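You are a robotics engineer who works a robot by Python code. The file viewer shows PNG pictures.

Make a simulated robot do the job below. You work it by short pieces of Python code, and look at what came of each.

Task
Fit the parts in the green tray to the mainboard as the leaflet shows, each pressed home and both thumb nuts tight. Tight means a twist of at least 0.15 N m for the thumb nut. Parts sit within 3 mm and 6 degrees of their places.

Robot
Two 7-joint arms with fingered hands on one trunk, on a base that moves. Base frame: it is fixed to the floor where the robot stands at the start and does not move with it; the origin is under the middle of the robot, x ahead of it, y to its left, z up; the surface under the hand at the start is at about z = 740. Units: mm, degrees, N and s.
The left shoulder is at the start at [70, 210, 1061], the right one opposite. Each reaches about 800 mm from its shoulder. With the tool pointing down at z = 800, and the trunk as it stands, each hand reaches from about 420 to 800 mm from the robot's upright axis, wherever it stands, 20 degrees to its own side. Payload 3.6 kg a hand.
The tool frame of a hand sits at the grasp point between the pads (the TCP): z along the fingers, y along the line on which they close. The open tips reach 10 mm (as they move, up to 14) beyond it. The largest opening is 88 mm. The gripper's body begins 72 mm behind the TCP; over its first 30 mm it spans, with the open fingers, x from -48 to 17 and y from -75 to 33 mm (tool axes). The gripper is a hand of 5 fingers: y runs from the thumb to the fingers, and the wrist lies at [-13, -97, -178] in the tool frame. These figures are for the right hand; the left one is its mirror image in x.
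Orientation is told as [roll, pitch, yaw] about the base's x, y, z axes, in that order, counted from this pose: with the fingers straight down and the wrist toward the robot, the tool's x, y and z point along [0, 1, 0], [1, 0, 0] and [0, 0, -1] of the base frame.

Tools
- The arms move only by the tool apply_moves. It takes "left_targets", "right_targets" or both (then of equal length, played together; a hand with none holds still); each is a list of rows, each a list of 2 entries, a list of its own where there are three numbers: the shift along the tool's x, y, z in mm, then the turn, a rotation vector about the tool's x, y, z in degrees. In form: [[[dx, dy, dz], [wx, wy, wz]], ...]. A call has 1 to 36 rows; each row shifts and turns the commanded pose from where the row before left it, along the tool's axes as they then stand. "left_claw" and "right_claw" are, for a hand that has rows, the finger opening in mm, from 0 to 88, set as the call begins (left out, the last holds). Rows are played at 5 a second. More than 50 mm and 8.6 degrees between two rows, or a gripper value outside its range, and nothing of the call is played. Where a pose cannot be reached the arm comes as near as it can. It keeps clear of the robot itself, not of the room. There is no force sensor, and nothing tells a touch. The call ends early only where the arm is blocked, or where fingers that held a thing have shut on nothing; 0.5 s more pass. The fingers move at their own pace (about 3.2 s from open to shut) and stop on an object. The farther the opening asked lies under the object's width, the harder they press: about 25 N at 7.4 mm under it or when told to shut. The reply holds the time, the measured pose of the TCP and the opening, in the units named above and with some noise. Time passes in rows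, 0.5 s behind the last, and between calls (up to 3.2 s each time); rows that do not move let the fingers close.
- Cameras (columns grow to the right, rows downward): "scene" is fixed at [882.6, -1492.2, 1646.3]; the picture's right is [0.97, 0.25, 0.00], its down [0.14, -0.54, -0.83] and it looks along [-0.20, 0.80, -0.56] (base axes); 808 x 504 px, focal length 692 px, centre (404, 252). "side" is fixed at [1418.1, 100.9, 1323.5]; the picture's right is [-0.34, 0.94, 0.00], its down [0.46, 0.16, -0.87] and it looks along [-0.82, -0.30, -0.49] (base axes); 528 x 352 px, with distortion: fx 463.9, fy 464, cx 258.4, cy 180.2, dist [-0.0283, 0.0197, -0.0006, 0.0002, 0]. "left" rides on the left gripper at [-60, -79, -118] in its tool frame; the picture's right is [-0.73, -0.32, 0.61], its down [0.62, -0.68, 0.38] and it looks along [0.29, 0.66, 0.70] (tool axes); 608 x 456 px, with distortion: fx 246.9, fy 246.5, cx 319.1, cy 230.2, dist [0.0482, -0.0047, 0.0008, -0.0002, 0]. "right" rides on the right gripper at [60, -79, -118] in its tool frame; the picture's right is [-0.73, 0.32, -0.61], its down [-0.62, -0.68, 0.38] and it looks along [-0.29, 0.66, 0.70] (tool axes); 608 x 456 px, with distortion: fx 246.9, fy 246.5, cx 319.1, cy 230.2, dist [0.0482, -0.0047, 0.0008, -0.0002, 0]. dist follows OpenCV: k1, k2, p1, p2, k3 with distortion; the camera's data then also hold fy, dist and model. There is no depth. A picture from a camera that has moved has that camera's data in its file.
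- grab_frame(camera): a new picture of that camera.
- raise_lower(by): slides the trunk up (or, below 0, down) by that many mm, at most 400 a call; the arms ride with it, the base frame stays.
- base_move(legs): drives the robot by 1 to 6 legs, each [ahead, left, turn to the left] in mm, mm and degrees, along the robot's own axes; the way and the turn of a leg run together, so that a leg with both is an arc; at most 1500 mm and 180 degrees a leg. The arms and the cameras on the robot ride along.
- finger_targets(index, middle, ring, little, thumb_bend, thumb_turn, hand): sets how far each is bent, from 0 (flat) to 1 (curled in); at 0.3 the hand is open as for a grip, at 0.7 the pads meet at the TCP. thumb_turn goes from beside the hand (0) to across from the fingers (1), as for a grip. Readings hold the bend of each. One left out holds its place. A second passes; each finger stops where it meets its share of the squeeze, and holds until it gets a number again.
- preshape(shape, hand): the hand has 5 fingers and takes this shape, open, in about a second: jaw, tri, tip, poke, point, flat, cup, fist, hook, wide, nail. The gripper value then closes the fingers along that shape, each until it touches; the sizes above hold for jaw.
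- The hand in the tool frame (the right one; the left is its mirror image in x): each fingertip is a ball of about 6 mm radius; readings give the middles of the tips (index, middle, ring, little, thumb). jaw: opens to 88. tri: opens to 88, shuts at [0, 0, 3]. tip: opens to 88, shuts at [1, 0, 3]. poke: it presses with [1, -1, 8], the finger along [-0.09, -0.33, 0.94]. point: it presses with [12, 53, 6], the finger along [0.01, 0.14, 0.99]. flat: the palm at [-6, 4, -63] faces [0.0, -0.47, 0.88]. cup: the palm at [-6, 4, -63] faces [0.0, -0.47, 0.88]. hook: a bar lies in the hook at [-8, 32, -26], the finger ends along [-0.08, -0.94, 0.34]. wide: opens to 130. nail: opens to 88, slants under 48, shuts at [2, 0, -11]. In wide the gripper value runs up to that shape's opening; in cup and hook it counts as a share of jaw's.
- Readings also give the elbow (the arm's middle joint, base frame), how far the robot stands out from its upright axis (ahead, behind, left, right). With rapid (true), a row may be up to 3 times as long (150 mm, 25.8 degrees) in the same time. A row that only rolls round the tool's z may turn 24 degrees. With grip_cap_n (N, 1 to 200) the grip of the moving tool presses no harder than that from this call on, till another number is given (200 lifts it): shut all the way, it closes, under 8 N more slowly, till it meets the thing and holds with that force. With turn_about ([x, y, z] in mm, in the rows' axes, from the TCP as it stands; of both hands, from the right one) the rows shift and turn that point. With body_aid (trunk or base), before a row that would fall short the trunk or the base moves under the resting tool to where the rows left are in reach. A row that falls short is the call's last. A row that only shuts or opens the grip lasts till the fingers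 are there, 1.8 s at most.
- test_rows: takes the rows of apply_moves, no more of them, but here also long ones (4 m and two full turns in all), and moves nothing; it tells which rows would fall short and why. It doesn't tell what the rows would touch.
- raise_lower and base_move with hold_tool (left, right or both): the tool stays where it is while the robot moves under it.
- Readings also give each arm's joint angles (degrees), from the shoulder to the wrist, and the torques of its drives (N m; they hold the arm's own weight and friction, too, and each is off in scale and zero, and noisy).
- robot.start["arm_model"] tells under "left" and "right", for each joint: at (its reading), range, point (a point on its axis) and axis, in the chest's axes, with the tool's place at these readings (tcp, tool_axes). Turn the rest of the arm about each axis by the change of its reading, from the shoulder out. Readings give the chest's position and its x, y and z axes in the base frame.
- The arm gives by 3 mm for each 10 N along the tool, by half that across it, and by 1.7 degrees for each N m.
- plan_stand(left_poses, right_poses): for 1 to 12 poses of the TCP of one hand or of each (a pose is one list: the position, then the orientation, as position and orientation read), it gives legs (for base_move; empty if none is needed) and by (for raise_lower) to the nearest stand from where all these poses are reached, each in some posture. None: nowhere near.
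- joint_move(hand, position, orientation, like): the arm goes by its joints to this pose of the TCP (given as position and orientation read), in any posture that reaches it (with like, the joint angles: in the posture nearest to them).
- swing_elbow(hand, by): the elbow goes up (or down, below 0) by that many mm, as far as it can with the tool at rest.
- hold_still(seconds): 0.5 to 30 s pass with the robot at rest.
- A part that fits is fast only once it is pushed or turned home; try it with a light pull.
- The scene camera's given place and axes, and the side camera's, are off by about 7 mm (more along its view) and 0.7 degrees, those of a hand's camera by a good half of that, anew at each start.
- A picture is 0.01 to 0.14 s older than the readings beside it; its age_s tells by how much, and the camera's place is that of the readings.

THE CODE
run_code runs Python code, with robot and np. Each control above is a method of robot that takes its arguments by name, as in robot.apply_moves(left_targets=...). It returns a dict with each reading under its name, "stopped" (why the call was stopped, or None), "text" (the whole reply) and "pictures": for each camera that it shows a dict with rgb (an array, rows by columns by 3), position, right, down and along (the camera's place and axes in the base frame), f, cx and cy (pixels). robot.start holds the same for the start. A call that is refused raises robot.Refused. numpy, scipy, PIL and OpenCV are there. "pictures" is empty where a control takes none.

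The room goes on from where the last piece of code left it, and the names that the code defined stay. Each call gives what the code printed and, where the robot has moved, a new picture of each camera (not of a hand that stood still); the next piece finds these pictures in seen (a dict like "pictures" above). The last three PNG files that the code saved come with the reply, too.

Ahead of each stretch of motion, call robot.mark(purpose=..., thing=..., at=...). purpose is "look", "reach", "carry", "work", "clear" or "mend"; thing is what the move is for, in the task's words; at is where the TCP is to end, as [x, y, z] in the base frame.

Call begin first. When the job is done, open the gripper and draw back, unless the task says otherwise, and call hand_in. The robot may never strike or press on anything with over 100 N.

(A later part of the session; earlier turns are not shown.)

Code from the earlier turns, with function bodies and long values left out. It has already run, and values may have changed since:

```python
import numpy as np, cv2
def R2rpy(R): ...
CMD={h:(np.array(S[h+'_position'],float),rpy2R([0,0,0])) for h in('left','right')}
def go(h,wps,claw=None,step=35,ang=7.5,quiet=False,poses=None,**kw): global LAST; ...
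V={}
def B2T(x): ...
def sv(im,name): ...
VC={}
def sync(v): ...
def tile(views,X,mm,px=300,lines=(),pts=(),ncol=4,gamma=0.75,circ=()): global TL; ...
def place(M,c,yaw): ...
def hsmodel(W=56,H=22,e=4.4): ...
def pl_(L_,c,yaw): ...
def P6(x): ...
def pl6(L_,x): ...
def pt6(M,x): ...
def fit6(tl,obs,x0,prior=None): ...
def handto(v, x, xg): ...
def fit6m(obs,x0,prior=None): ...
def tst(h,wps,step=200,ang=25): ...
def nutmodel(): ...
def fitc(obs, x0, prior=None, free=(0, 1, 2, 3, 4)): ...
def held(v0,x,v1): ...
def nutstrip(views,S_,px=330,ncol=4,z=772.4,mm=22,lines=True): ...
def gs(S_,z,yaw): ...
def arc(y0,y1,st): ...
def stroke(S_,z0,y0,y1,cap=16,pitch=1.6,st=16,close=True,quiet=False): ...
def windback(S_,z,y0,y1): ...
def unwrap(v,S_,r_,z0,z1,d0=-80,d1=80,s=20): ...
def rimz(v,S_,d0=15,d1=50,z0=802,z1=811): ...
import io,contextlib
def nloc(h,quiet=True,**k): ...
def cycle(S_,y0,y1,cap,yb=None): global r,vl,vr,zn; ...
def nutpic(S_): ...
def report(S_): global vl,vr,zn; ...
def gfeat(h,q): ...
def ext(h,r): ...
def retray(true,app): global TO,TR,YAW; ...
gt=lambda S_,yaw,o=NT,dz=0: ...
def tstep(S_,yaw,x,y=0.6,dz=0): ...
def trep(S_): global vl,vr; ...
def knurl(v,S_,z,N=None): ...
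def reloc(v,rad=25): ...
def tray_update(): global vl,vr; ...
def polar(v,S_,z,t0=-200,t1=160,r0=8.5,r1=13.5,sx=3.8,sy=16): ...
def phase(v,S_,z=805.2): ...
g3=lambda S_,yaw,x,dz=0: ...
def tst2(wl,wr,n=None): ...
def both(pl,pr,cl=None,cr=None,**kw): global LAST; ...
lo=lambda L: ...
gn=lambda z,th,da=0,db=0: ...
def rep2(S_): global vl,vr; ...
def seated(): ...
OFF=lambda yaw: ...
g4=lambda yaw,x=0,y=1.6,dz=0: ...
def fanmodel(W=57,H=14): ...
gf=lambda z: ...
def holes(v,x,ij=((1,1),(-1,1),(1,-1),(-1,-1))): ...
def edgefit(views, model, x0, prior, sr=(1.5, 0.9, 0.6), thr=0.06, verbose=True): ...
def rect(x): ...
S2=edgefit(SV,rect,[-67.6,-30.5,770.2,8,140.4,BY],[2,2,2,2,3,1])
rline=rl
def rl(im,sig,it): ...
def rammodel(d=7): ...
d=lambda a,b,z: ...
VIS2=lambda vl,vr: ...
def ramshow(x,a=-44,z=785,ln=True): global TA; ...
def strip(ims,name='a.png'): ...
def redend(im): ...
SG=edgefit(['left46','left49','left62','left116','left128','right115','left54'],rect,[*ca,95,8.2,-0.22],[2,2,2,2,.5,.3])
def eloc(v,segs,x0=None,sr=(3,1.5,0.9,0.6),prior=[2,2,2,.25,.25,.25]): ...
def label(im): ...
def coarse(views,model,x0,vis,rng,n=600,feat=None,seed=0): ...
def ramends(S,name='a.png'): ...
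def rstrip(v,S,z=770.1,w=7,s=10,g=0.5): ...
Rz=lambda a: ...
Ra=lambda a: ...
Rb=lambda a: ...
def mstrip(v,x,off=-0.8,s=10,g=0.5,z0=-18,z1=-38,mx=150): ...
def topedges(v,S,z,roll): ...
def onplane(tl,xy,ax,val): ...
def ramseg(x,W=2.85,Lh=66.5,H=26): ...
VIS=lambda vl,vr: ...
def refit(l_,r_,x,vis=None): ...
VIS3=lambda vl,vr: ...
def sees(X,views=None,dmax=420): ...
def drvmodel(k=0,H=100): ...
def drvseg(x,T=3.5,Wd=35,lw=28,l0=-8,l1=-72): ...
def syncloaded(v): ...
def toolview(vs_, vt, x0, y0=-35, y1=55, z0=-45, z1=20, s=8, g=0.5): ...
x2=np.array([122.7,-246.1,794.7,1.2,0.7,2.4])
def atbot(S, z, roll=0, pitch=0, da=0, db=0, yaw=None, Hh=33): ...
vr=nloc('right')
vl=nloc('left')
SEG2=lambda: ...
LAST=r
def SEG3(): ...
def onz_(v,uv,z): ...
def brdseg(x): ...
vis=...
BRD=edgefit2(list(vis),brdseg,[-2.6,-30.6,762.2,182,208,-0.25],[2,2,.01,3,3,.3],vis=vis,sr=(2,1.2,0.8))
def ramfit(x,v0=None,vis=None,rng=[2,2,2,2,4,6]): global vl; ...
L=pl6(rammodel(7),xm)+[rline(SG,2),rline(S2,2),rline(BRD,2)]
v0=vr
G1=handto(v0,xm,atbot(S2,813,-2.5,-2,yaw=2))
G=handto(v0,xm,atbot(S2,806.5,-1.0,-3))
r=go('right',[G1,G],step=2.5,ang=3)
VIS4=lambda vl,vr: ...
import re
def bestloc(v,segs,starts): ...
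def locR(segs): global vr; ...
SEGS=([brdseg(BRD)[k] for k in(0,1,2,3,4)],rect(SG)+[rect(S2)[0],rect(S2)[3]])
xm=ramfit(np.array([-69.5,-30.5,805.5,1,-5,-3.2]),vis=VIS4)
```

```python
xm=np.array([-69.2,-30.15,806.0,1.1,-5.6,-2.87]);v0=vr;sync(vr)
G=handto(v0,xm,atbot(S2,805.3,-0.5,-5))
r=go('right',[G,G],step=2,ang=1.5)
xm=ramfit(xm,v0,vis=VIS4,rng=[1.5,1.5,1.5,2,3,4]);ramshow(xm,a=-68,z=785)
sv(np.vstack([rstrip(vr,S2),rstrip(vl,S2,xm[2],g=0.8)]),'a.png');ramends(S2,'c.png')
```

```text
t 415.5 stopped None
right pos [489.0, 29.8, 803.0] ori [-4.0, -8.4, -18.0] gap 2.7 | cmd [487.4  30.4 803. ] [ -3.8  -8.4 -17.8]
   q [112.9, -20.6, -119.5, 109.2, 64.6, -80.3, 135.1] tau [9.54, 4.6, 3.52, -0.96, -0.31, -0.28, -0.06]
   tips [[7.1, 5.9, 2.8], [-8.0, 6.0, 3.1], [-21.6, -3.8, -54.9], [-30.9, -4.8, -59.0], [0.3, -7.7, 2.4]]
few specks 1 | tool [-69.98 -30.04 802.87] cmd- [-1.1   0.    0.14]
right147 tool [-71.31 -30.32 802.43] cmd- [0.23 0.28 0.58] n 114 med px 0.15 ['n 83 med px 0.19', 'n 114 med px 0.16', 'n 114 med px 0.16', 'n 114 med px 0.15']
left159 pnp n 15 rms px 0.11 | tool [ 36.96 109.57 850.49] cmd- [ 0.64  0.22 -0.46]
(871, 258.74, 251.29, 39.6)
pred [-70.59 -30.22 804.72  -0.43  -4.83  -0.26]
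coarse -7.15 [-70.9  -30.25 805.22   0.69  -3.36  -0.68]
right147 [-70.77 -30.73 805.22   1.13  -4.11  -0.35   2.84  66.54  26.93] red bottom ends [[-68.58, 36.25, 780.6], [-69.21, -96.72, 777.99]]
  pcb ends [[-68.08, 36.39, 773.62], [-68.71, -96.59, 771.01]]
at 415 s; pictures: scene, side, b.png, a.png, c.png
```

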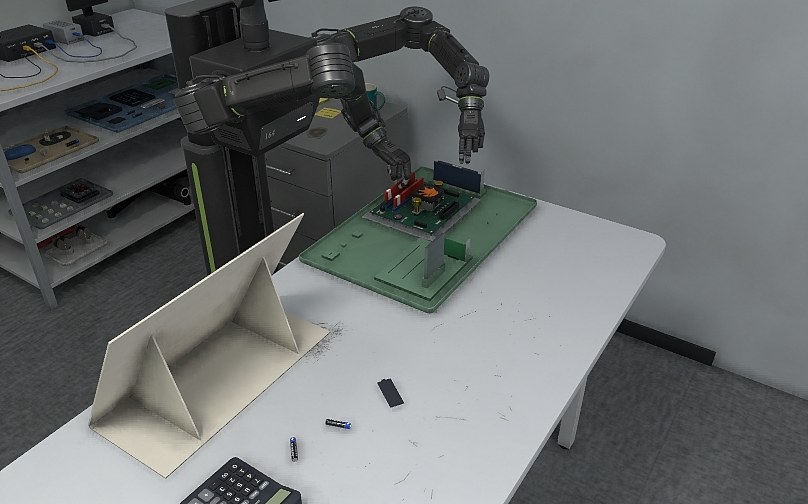

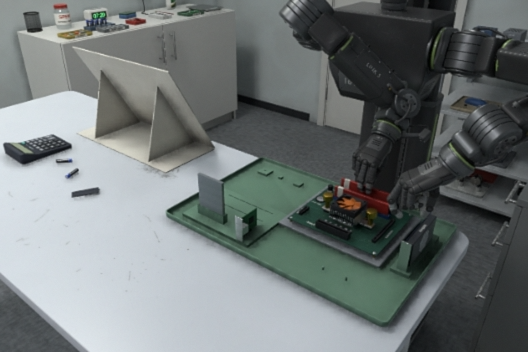

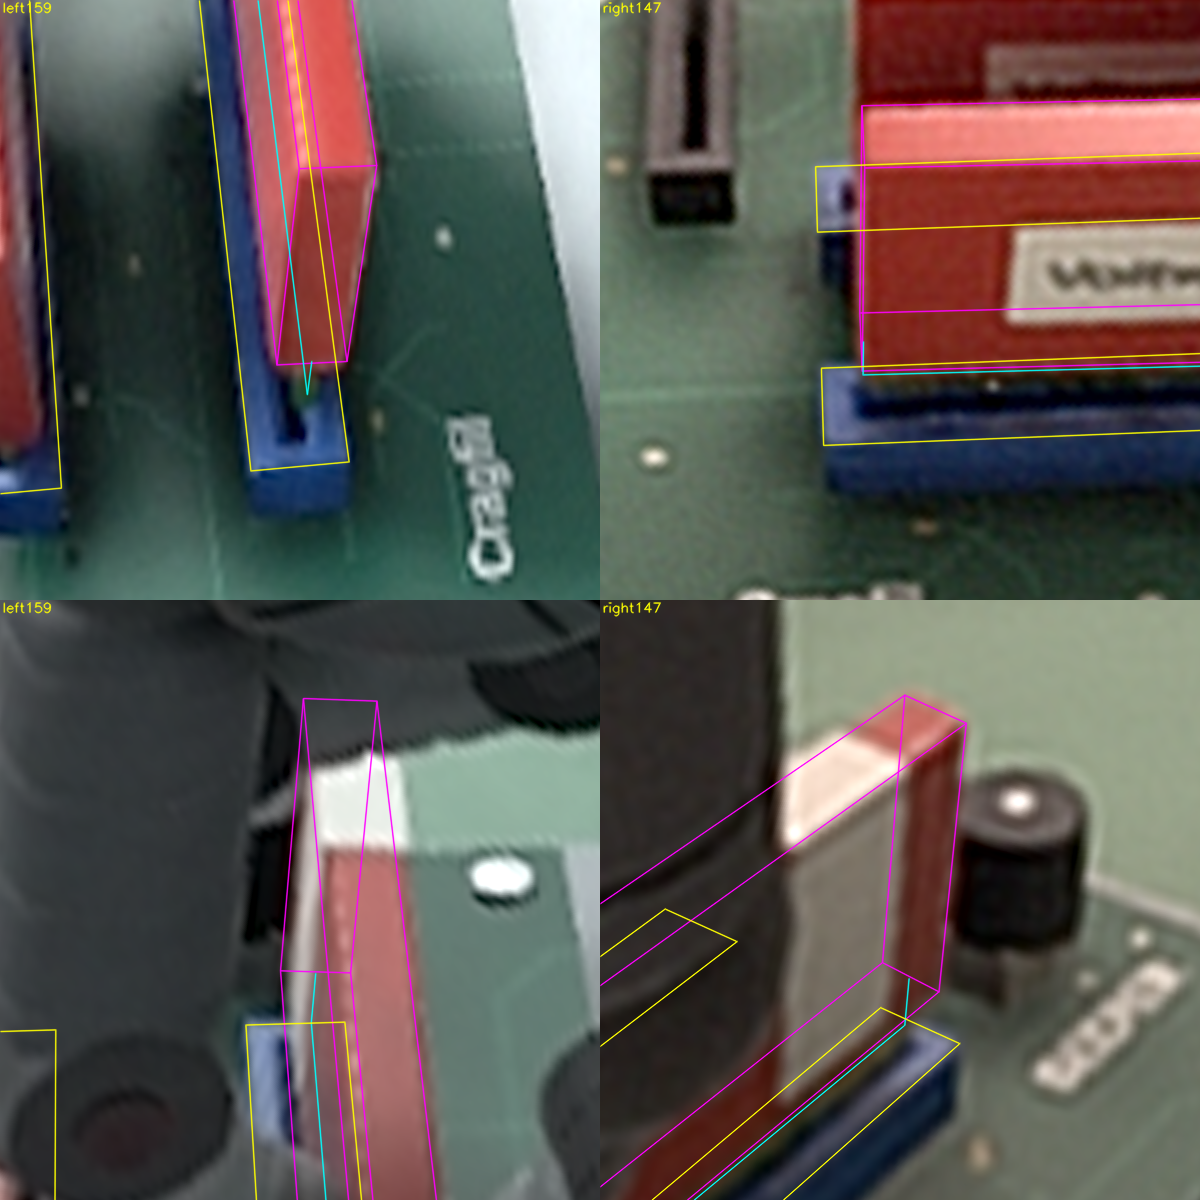

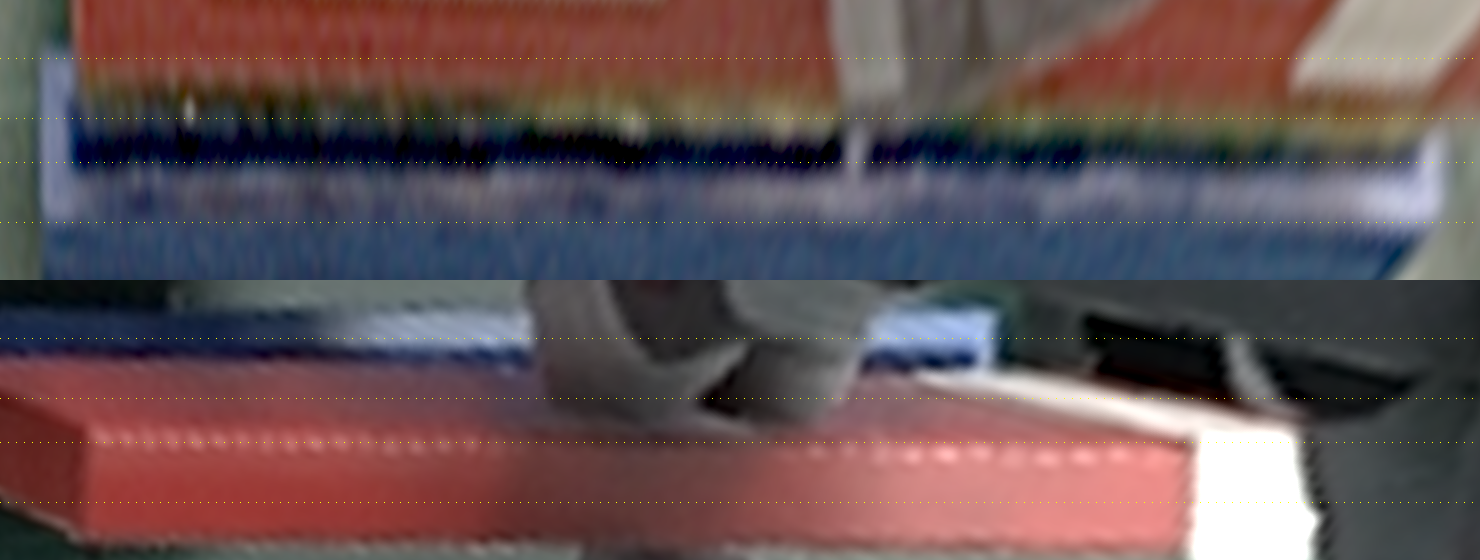

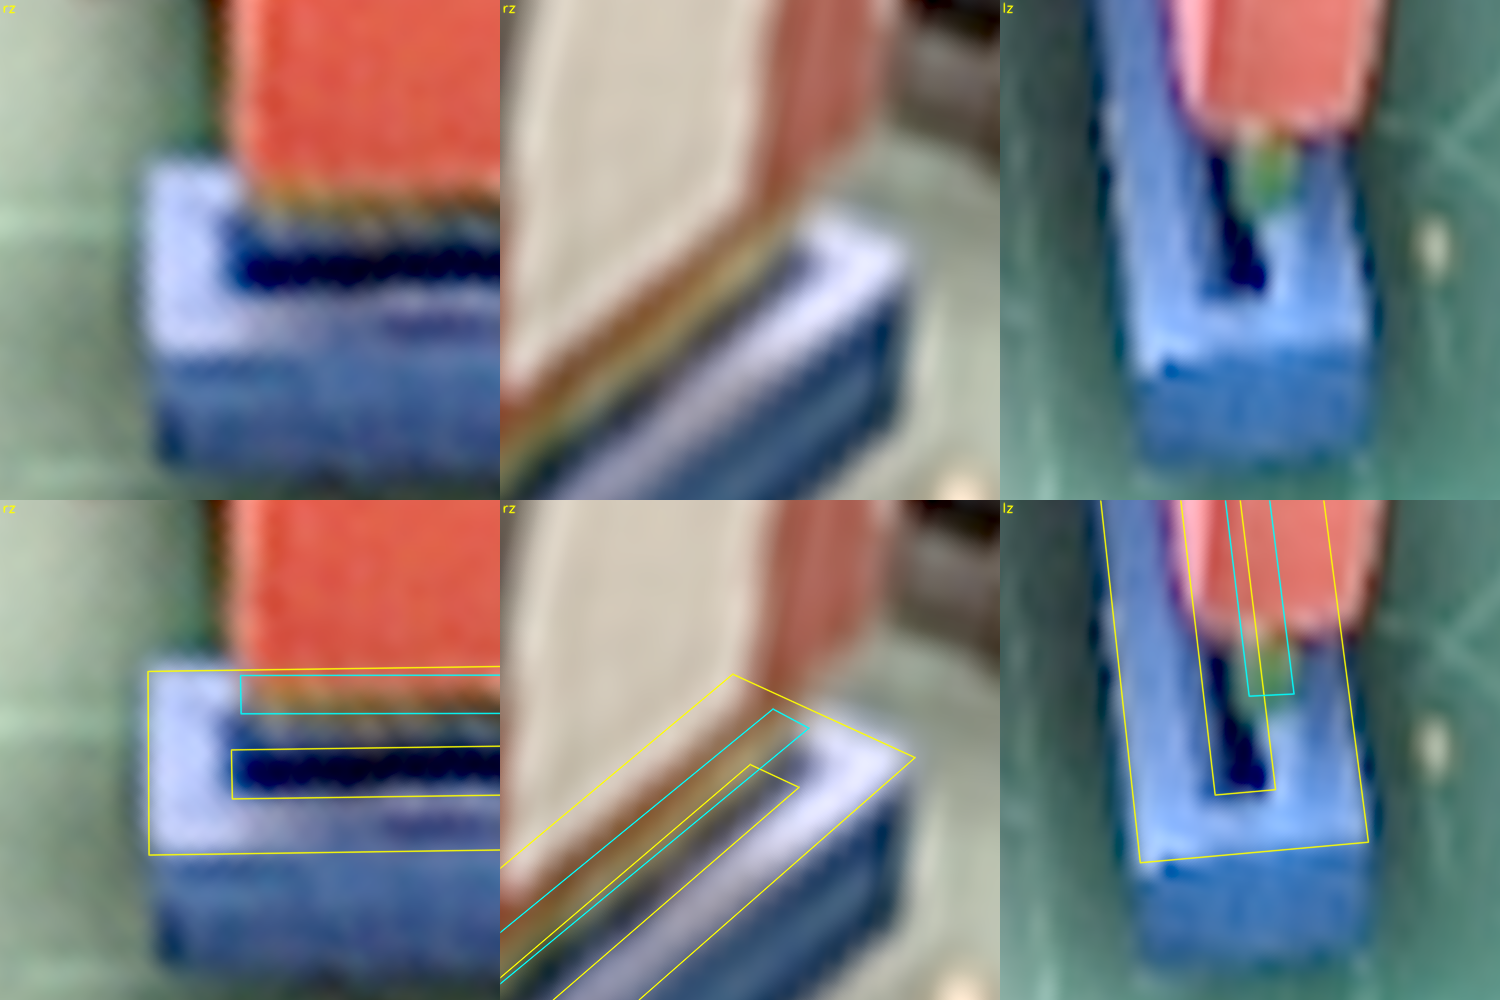

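```python
xm=np.array([-70.77,-30.73,805.2,0.95,-4.5,-0.4]);v0=vr;sync(vr);r0=LAST
ps=[handto(v0,xm,atbot(S2,z,ro,-4.5,db=-0.05)) for z,ro in[(805.0,0.2),(804.6,-0.3),(803.8,-0.3),(802.6,-0.3),(801.2,-0.3),(800,-0.3),(799,-0.3)]]
r=go('right',None,poses=ps);print(ext('right',r))
xm=ramfit(xm,v0,vis=VIS4,rng=[1.5,1.5,2,2,3,3])
sv(np.vstack([rstrip(vr,S2),rstrip(vl,S2,xm[2],g=0.8)]),'a.png');ramends(S2,'c.png')
sv(tile(['lz','rz'],[-55,-32,800],38,px=750,ncol=2,gamma=0.55),'b.png')
```

```text
t 417.0 stopped None
right pos [489.4, 31.3, 798.7] ori [-5.2, -8.3, -17.8] gap 2.8 | cmd [487.9  30.5 796.2] [ -5.   -8.2 -17.6]
   q [112.4, -21.5, -119.9, 107.8, 65.1, -80.6, 133.9] tau [8.01, 3.19, 2.46, -0.94, -0.1, 0.14, -0.03]
   tips [[7.1, 5.9, 2.8], [-8.0, 6.0, 3.1], [-21.6, -3.8, -54.9], [-30.9, -4.8, -59.0], [0.3, -7.7, 2.4]]
[-0.66 -1.93  5.83  0.    0.   -0.01]
few specks 1 | tool [-69.81 -29.38 798.52] cmd- [-0.81 -0.36 -2.3 ]
right148 tool [-70.26 -29.5  799.  ] cmd- [-0.36 -0.25 -2.78] n 109 med px 0.15 ['n 110 med px 0.16', 'n 110 med px 0.16', 'n 109 med px 0.15', 'n 108 med px 0.15']
left160 pnp n 17 rms px 0.14 | tool [ 36.72 109.37 850.5 ] cmd- [ 0.88  0.42 -0.47]
(866, 259.78, 251.49, 39.5)
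pred [-69.73 -29.84 801.78  -0.4   -4.64  -0.23]
coarse -7.04 [-70.04 -29.75 802.53  -0.45  -4.16  -0.02]
right148 [-69.91 -30.37 802.45   0.09  -4.92   0.08   2.84  67.35  27.46] red bottom ends [[-67.79, 36.18, 776.66], [-67.57, -96.82, 776.44]]
  pcb ends [[-67.18, 36.19, 769.68], [-66.97, -96.81, 769.46]]
at 417 s; pictures: scene, right, side, a.png, c.png, b.png
```

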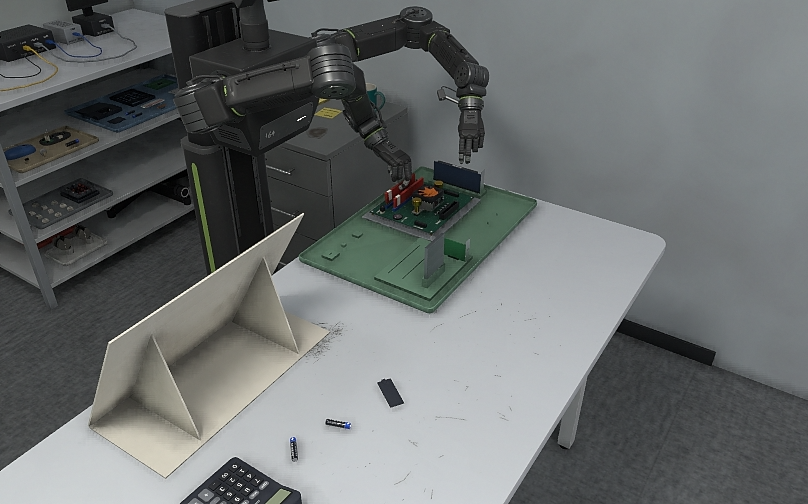

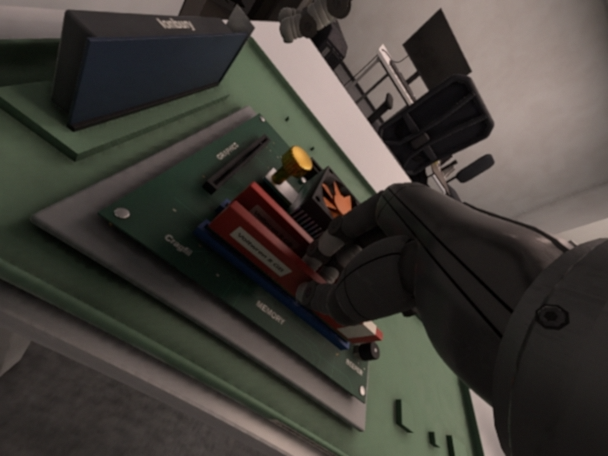

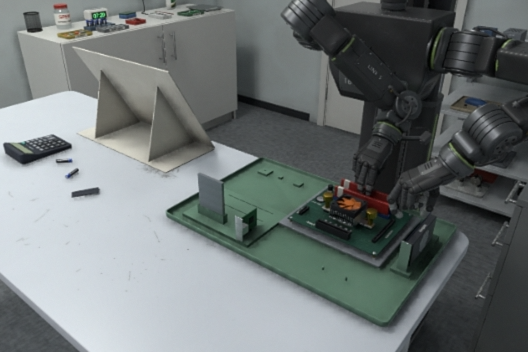

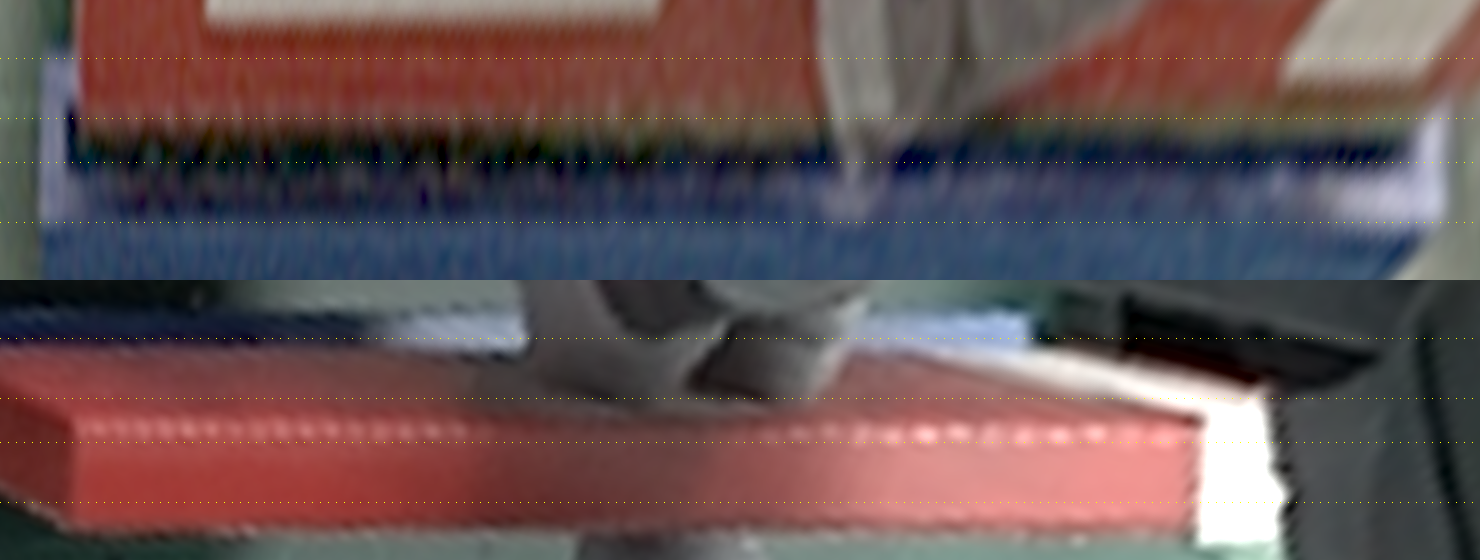

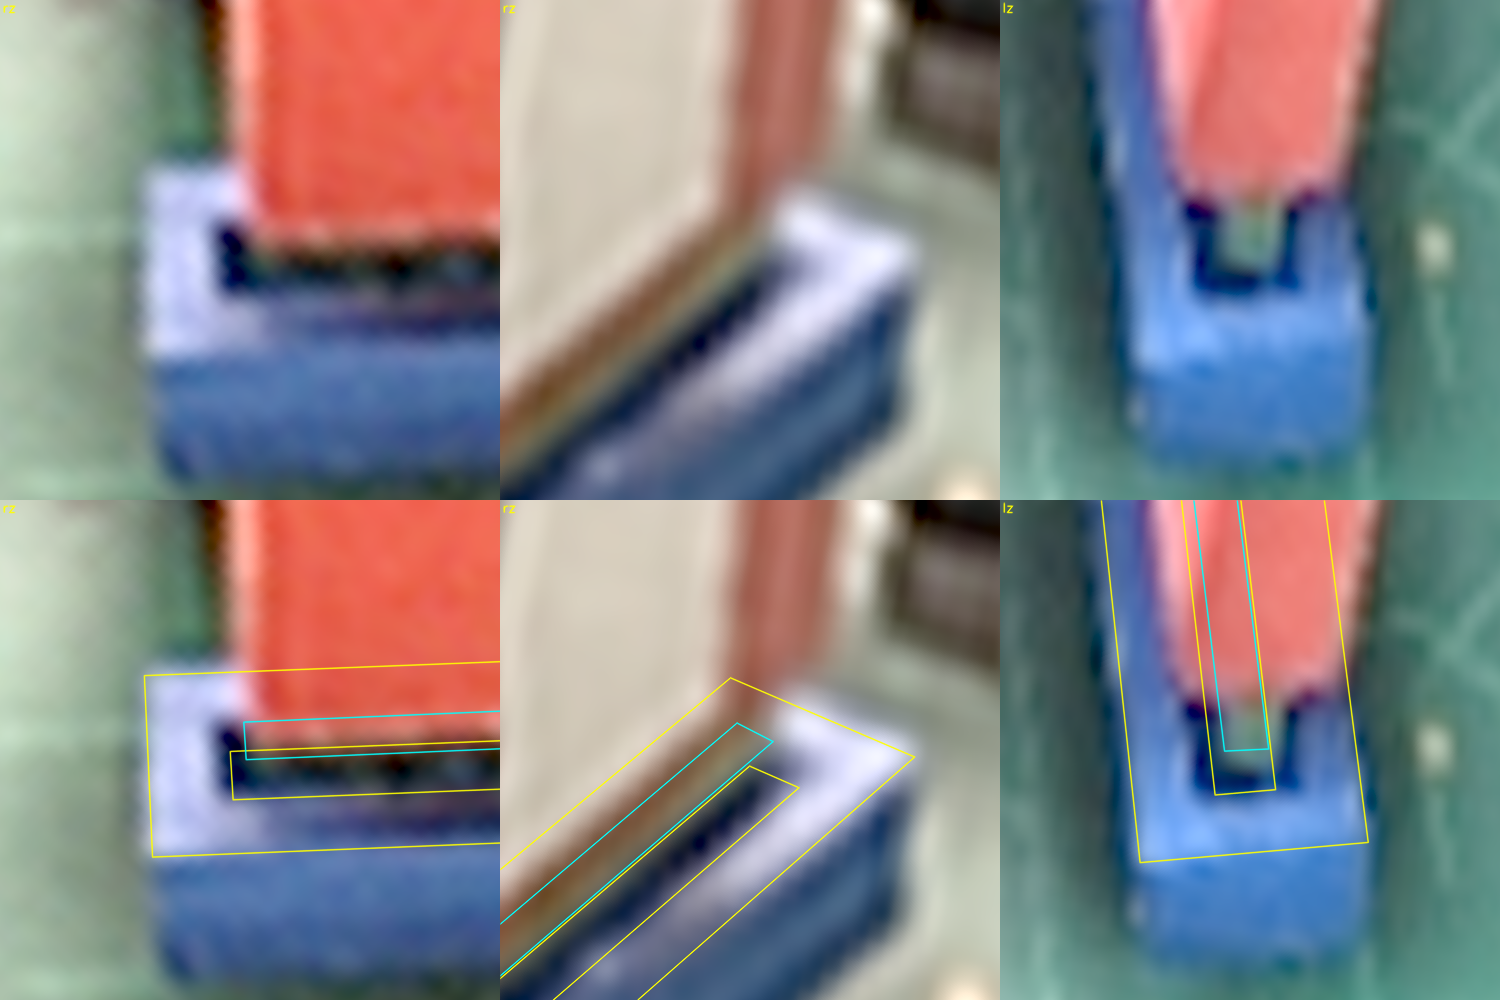

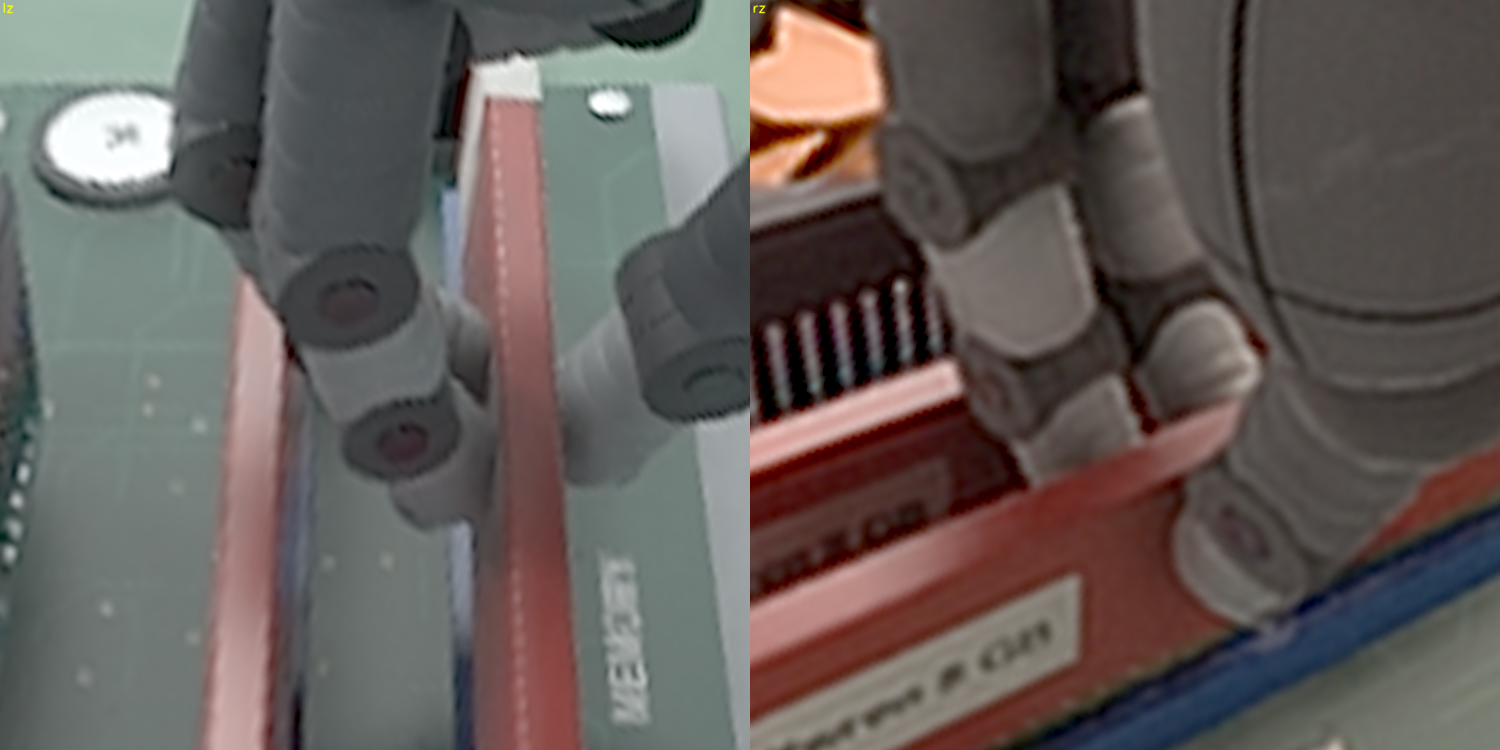

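```python
v0=vr;p,R=CMD['right']
ps=[(p+d(0.15*k,0.3*k,-0.6*k),Ra(-0.5*k)@R) for k in(1,2,3,4)]
tst('right',[ps[-1],(ps[-1][0]+d(1,0,-10),Rb(-1.5)@R)])
robot.mark(purpose='work',thing='second memory module',at=[float(x) for x in ps[-1][0]])
r=go('right',None,poses=ps);print(ext('right',r))
xm=ramfit(xm,v0,vis=VIS4,rng=[1.5,1.5,2,2,3,2])
sv(np.vstack([rstrip(v0,S2),rstrip(vr,S2),rstrip(vl,S2,xm[2],g=0.8)]),'a.png');ramends(S2,'c.png')
```

```text
2 rows: every row is in reach
t 417.9 stopped None
right pos [488.1, 31.1, 797.8] ori [-6.3, -8.7, -17.6] gap 3.0 | cmd [488.9  31.5 793.8] [ -7.   -8.2 -17.3]
   q [112.2, -22.2, -120.1, 107.1, 65.7, -81.2, 133.1] tau [8.09, 2.99, 2.13, -0.7, 0.15, 0.29, -0.03]
   tips [[7.1, 5.9, 2.8], [-8.0, 6.0, 3.1], [-21.6, -3.8, -54.9], [-30.9, -4.8, -59.0], [-0.6, -7.9, 2.2]]
[-0.3  -1.51  6.98  0.    0.    0.02]
few specks 1 | tool [-70.36 -29.75 797.96] cmd- [ 0.34  1.2  -4.13]
right149 tool [-70.57 -29.34 797.87] cmd- [ 0.55  0.8  -4.05] n 109 med px 0.12 ['n 109 med px 0.13', 'n 110 med px 0.13', 'n 109 med px 0.12', 'n 109 med px 0.12']
left161 pnp n 17 rms px 0.17 | tool [ 36.55 109.47 850.42] cmd- [ 1.06  0.31 -0.39]
(868, 260.84, 250.91, 40.1)
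pred [-70.24 -30.15 801.34  -0.91  -5.22   0.14]
coarse -6.82 [-70.52 -29.38 801.92  -0.6   -4.55  -0.23]
right149 [-70.36 -30.35 801.77   0.1   -5.7    0.17   2.86  66.72  27.19] red bottom ends [[-67.99, 36.2, 776.02], [-67.56, -96.8, 775.78]]
  pcb ends [[-67.29, 36.22, 769.06], [-66.86, -96.78, 768.82]]
at 418 s; pictures: scene, side, a.png, c.png
```

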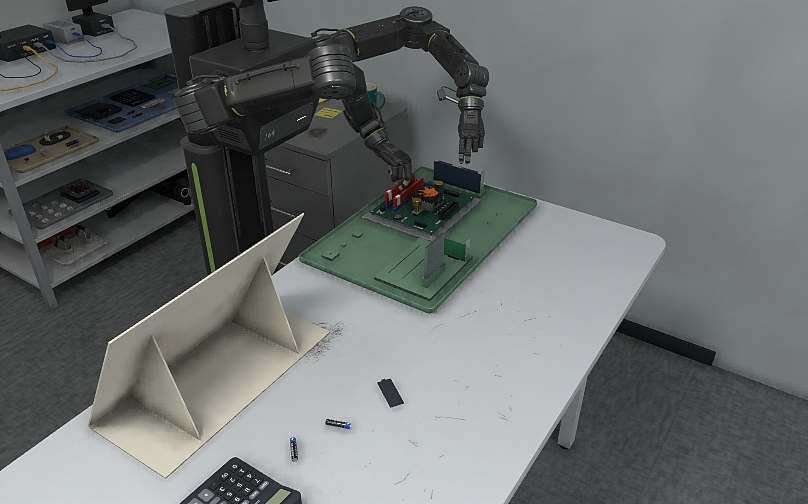

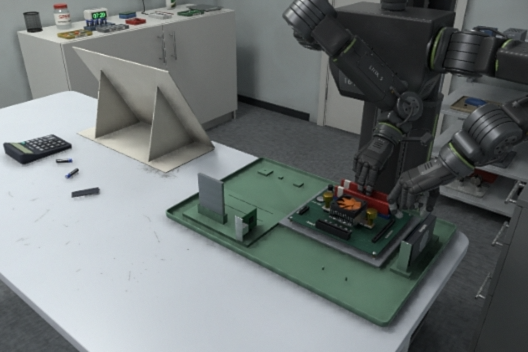

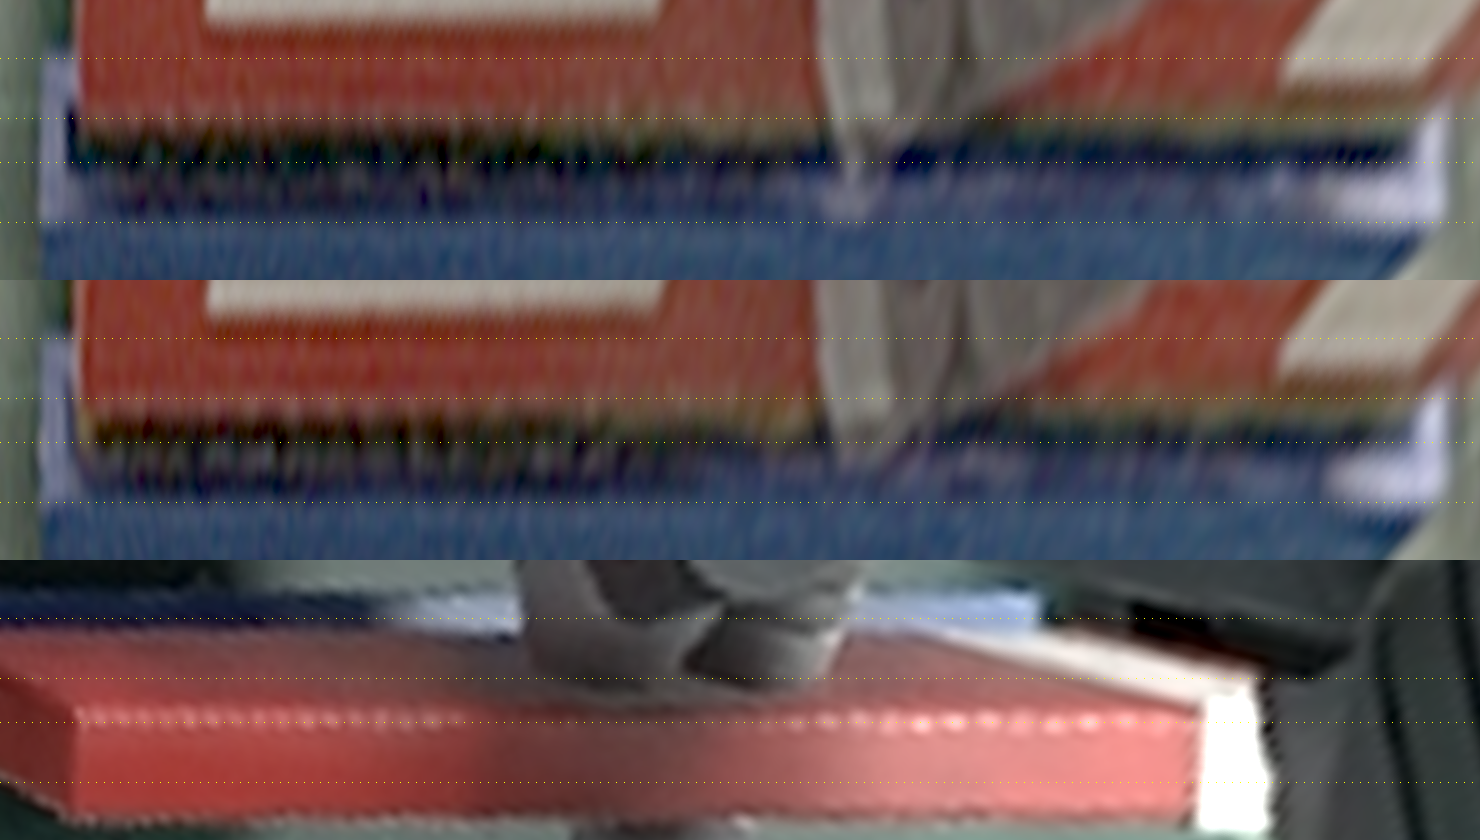

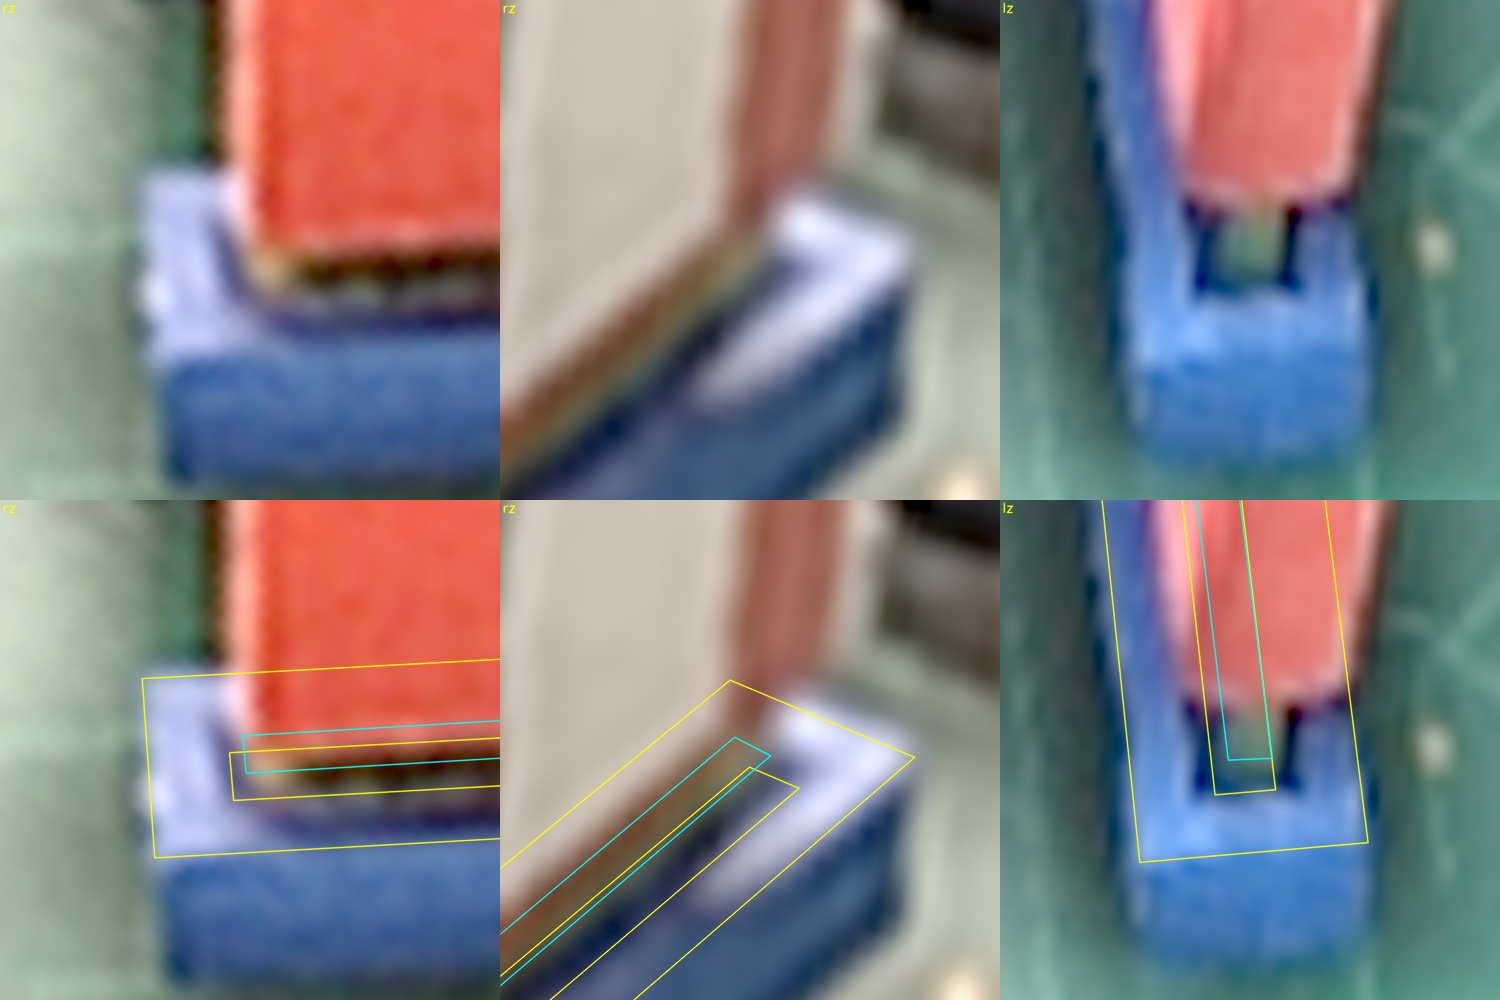

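```python
v0=vr;p,R=CMD['right']
ps=[(p+d(0.22*k,-0.12*k,-1.2*k),Ra(0.15*k)@Rb(-0.2*k)@R) for k in(1,2,3,4,5,6)]
tst('right',[ps[-1]])
robot.mark(purpose='work',thing='second memory module',at=[float(x) for x in ps[-1][0]])
r=go('right',None,poses=ps,grip_cap_n=14);print(ext('right',r))
xm=ramfit(xm,v0,vis=VIS4,rng=[2,1.5,2.5,2,4,2])
sv(np.vstack([rstrip(v0,S2),rstrip(vr,S2),rstrip(vl,S2,xm[2],g=0.8)]),'a.png');ramends(S2,'c.png')
sv(tile(['lz','rz'],[-55,-32,800],38,px=750,ncol=2,gamma=0.55),'b.png')
```

```text
1 rows: right hand would fall short: row 1 (row 1: the arm would meet the robot's body; short by 7.0 mm and 1.0 degrees; the last pose is in reach with the trunk moved by -50.0 mm; with body_aid the robot looks for a place from which the rows are in reach)
t 419.2 stopped None
right pos [488.9, 30.2, 797.0] ori [-6.2, -8.7, -17.7] gap 2.4 | cmd [489.9  30.4 786.6] [ -6.2  -9.4 -17.5]
   q [112.2, -22.1, -120.2, 107.1, 65.6, -81.1, 133.3] tau [7.2, 3.33, 1.84, -0.4, 0.21, 0.38, -0.11]
   tips [[7.9, 5.1, 3.0], [-7.5, 4.9, 2.1], [-21.6, -3.8, -54.9], [-30.9, -4.8, -59.0], [-0.6, -7.9, 2.2]]
[-0.45 -1.15  8.41  0.    0.   -0.07]
few specks 2 | tool [-69.6  -30.04 797.43] cmd- [  0.9    0.77 -10.8 ]
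right150 tool [-70.31 -29.76 797.38] cmd- [  1.61   0.49 -10.75] n 109 med px 0.14 ['n 109 med px 0.15', 'n 109 med px 0.15', 'n 109 med px 0.15', 'n 109 med px 0.14']
left162 pnp n 18 rms px 0.12 | tool [ 36.38 109.34 850.51] cmd- [ 1.22  0.44 -0.48]
(890, 260.53, 250.3, 40.1)
pred [-70.11 -30.77 801.28   0.14  -5.82   0.09]
coarse -6.94 [-70.21 -29.43 801.74  -0.49  -4.43  -0.06]
right150 [-70.   -30.29 801.62   0.1   -4.99   0.21   2.84  66.7   27.02] red bottom ends [[-68.0, 36.27, 775.84], [-67.48, -96.73, 775.6]]
  pcb ends [[-67.39, 36.28, 768.87], [-66.88, -96.71, 768.62]]
at 419 s; pictures: scene, side, a.png, c.png, b.png
```

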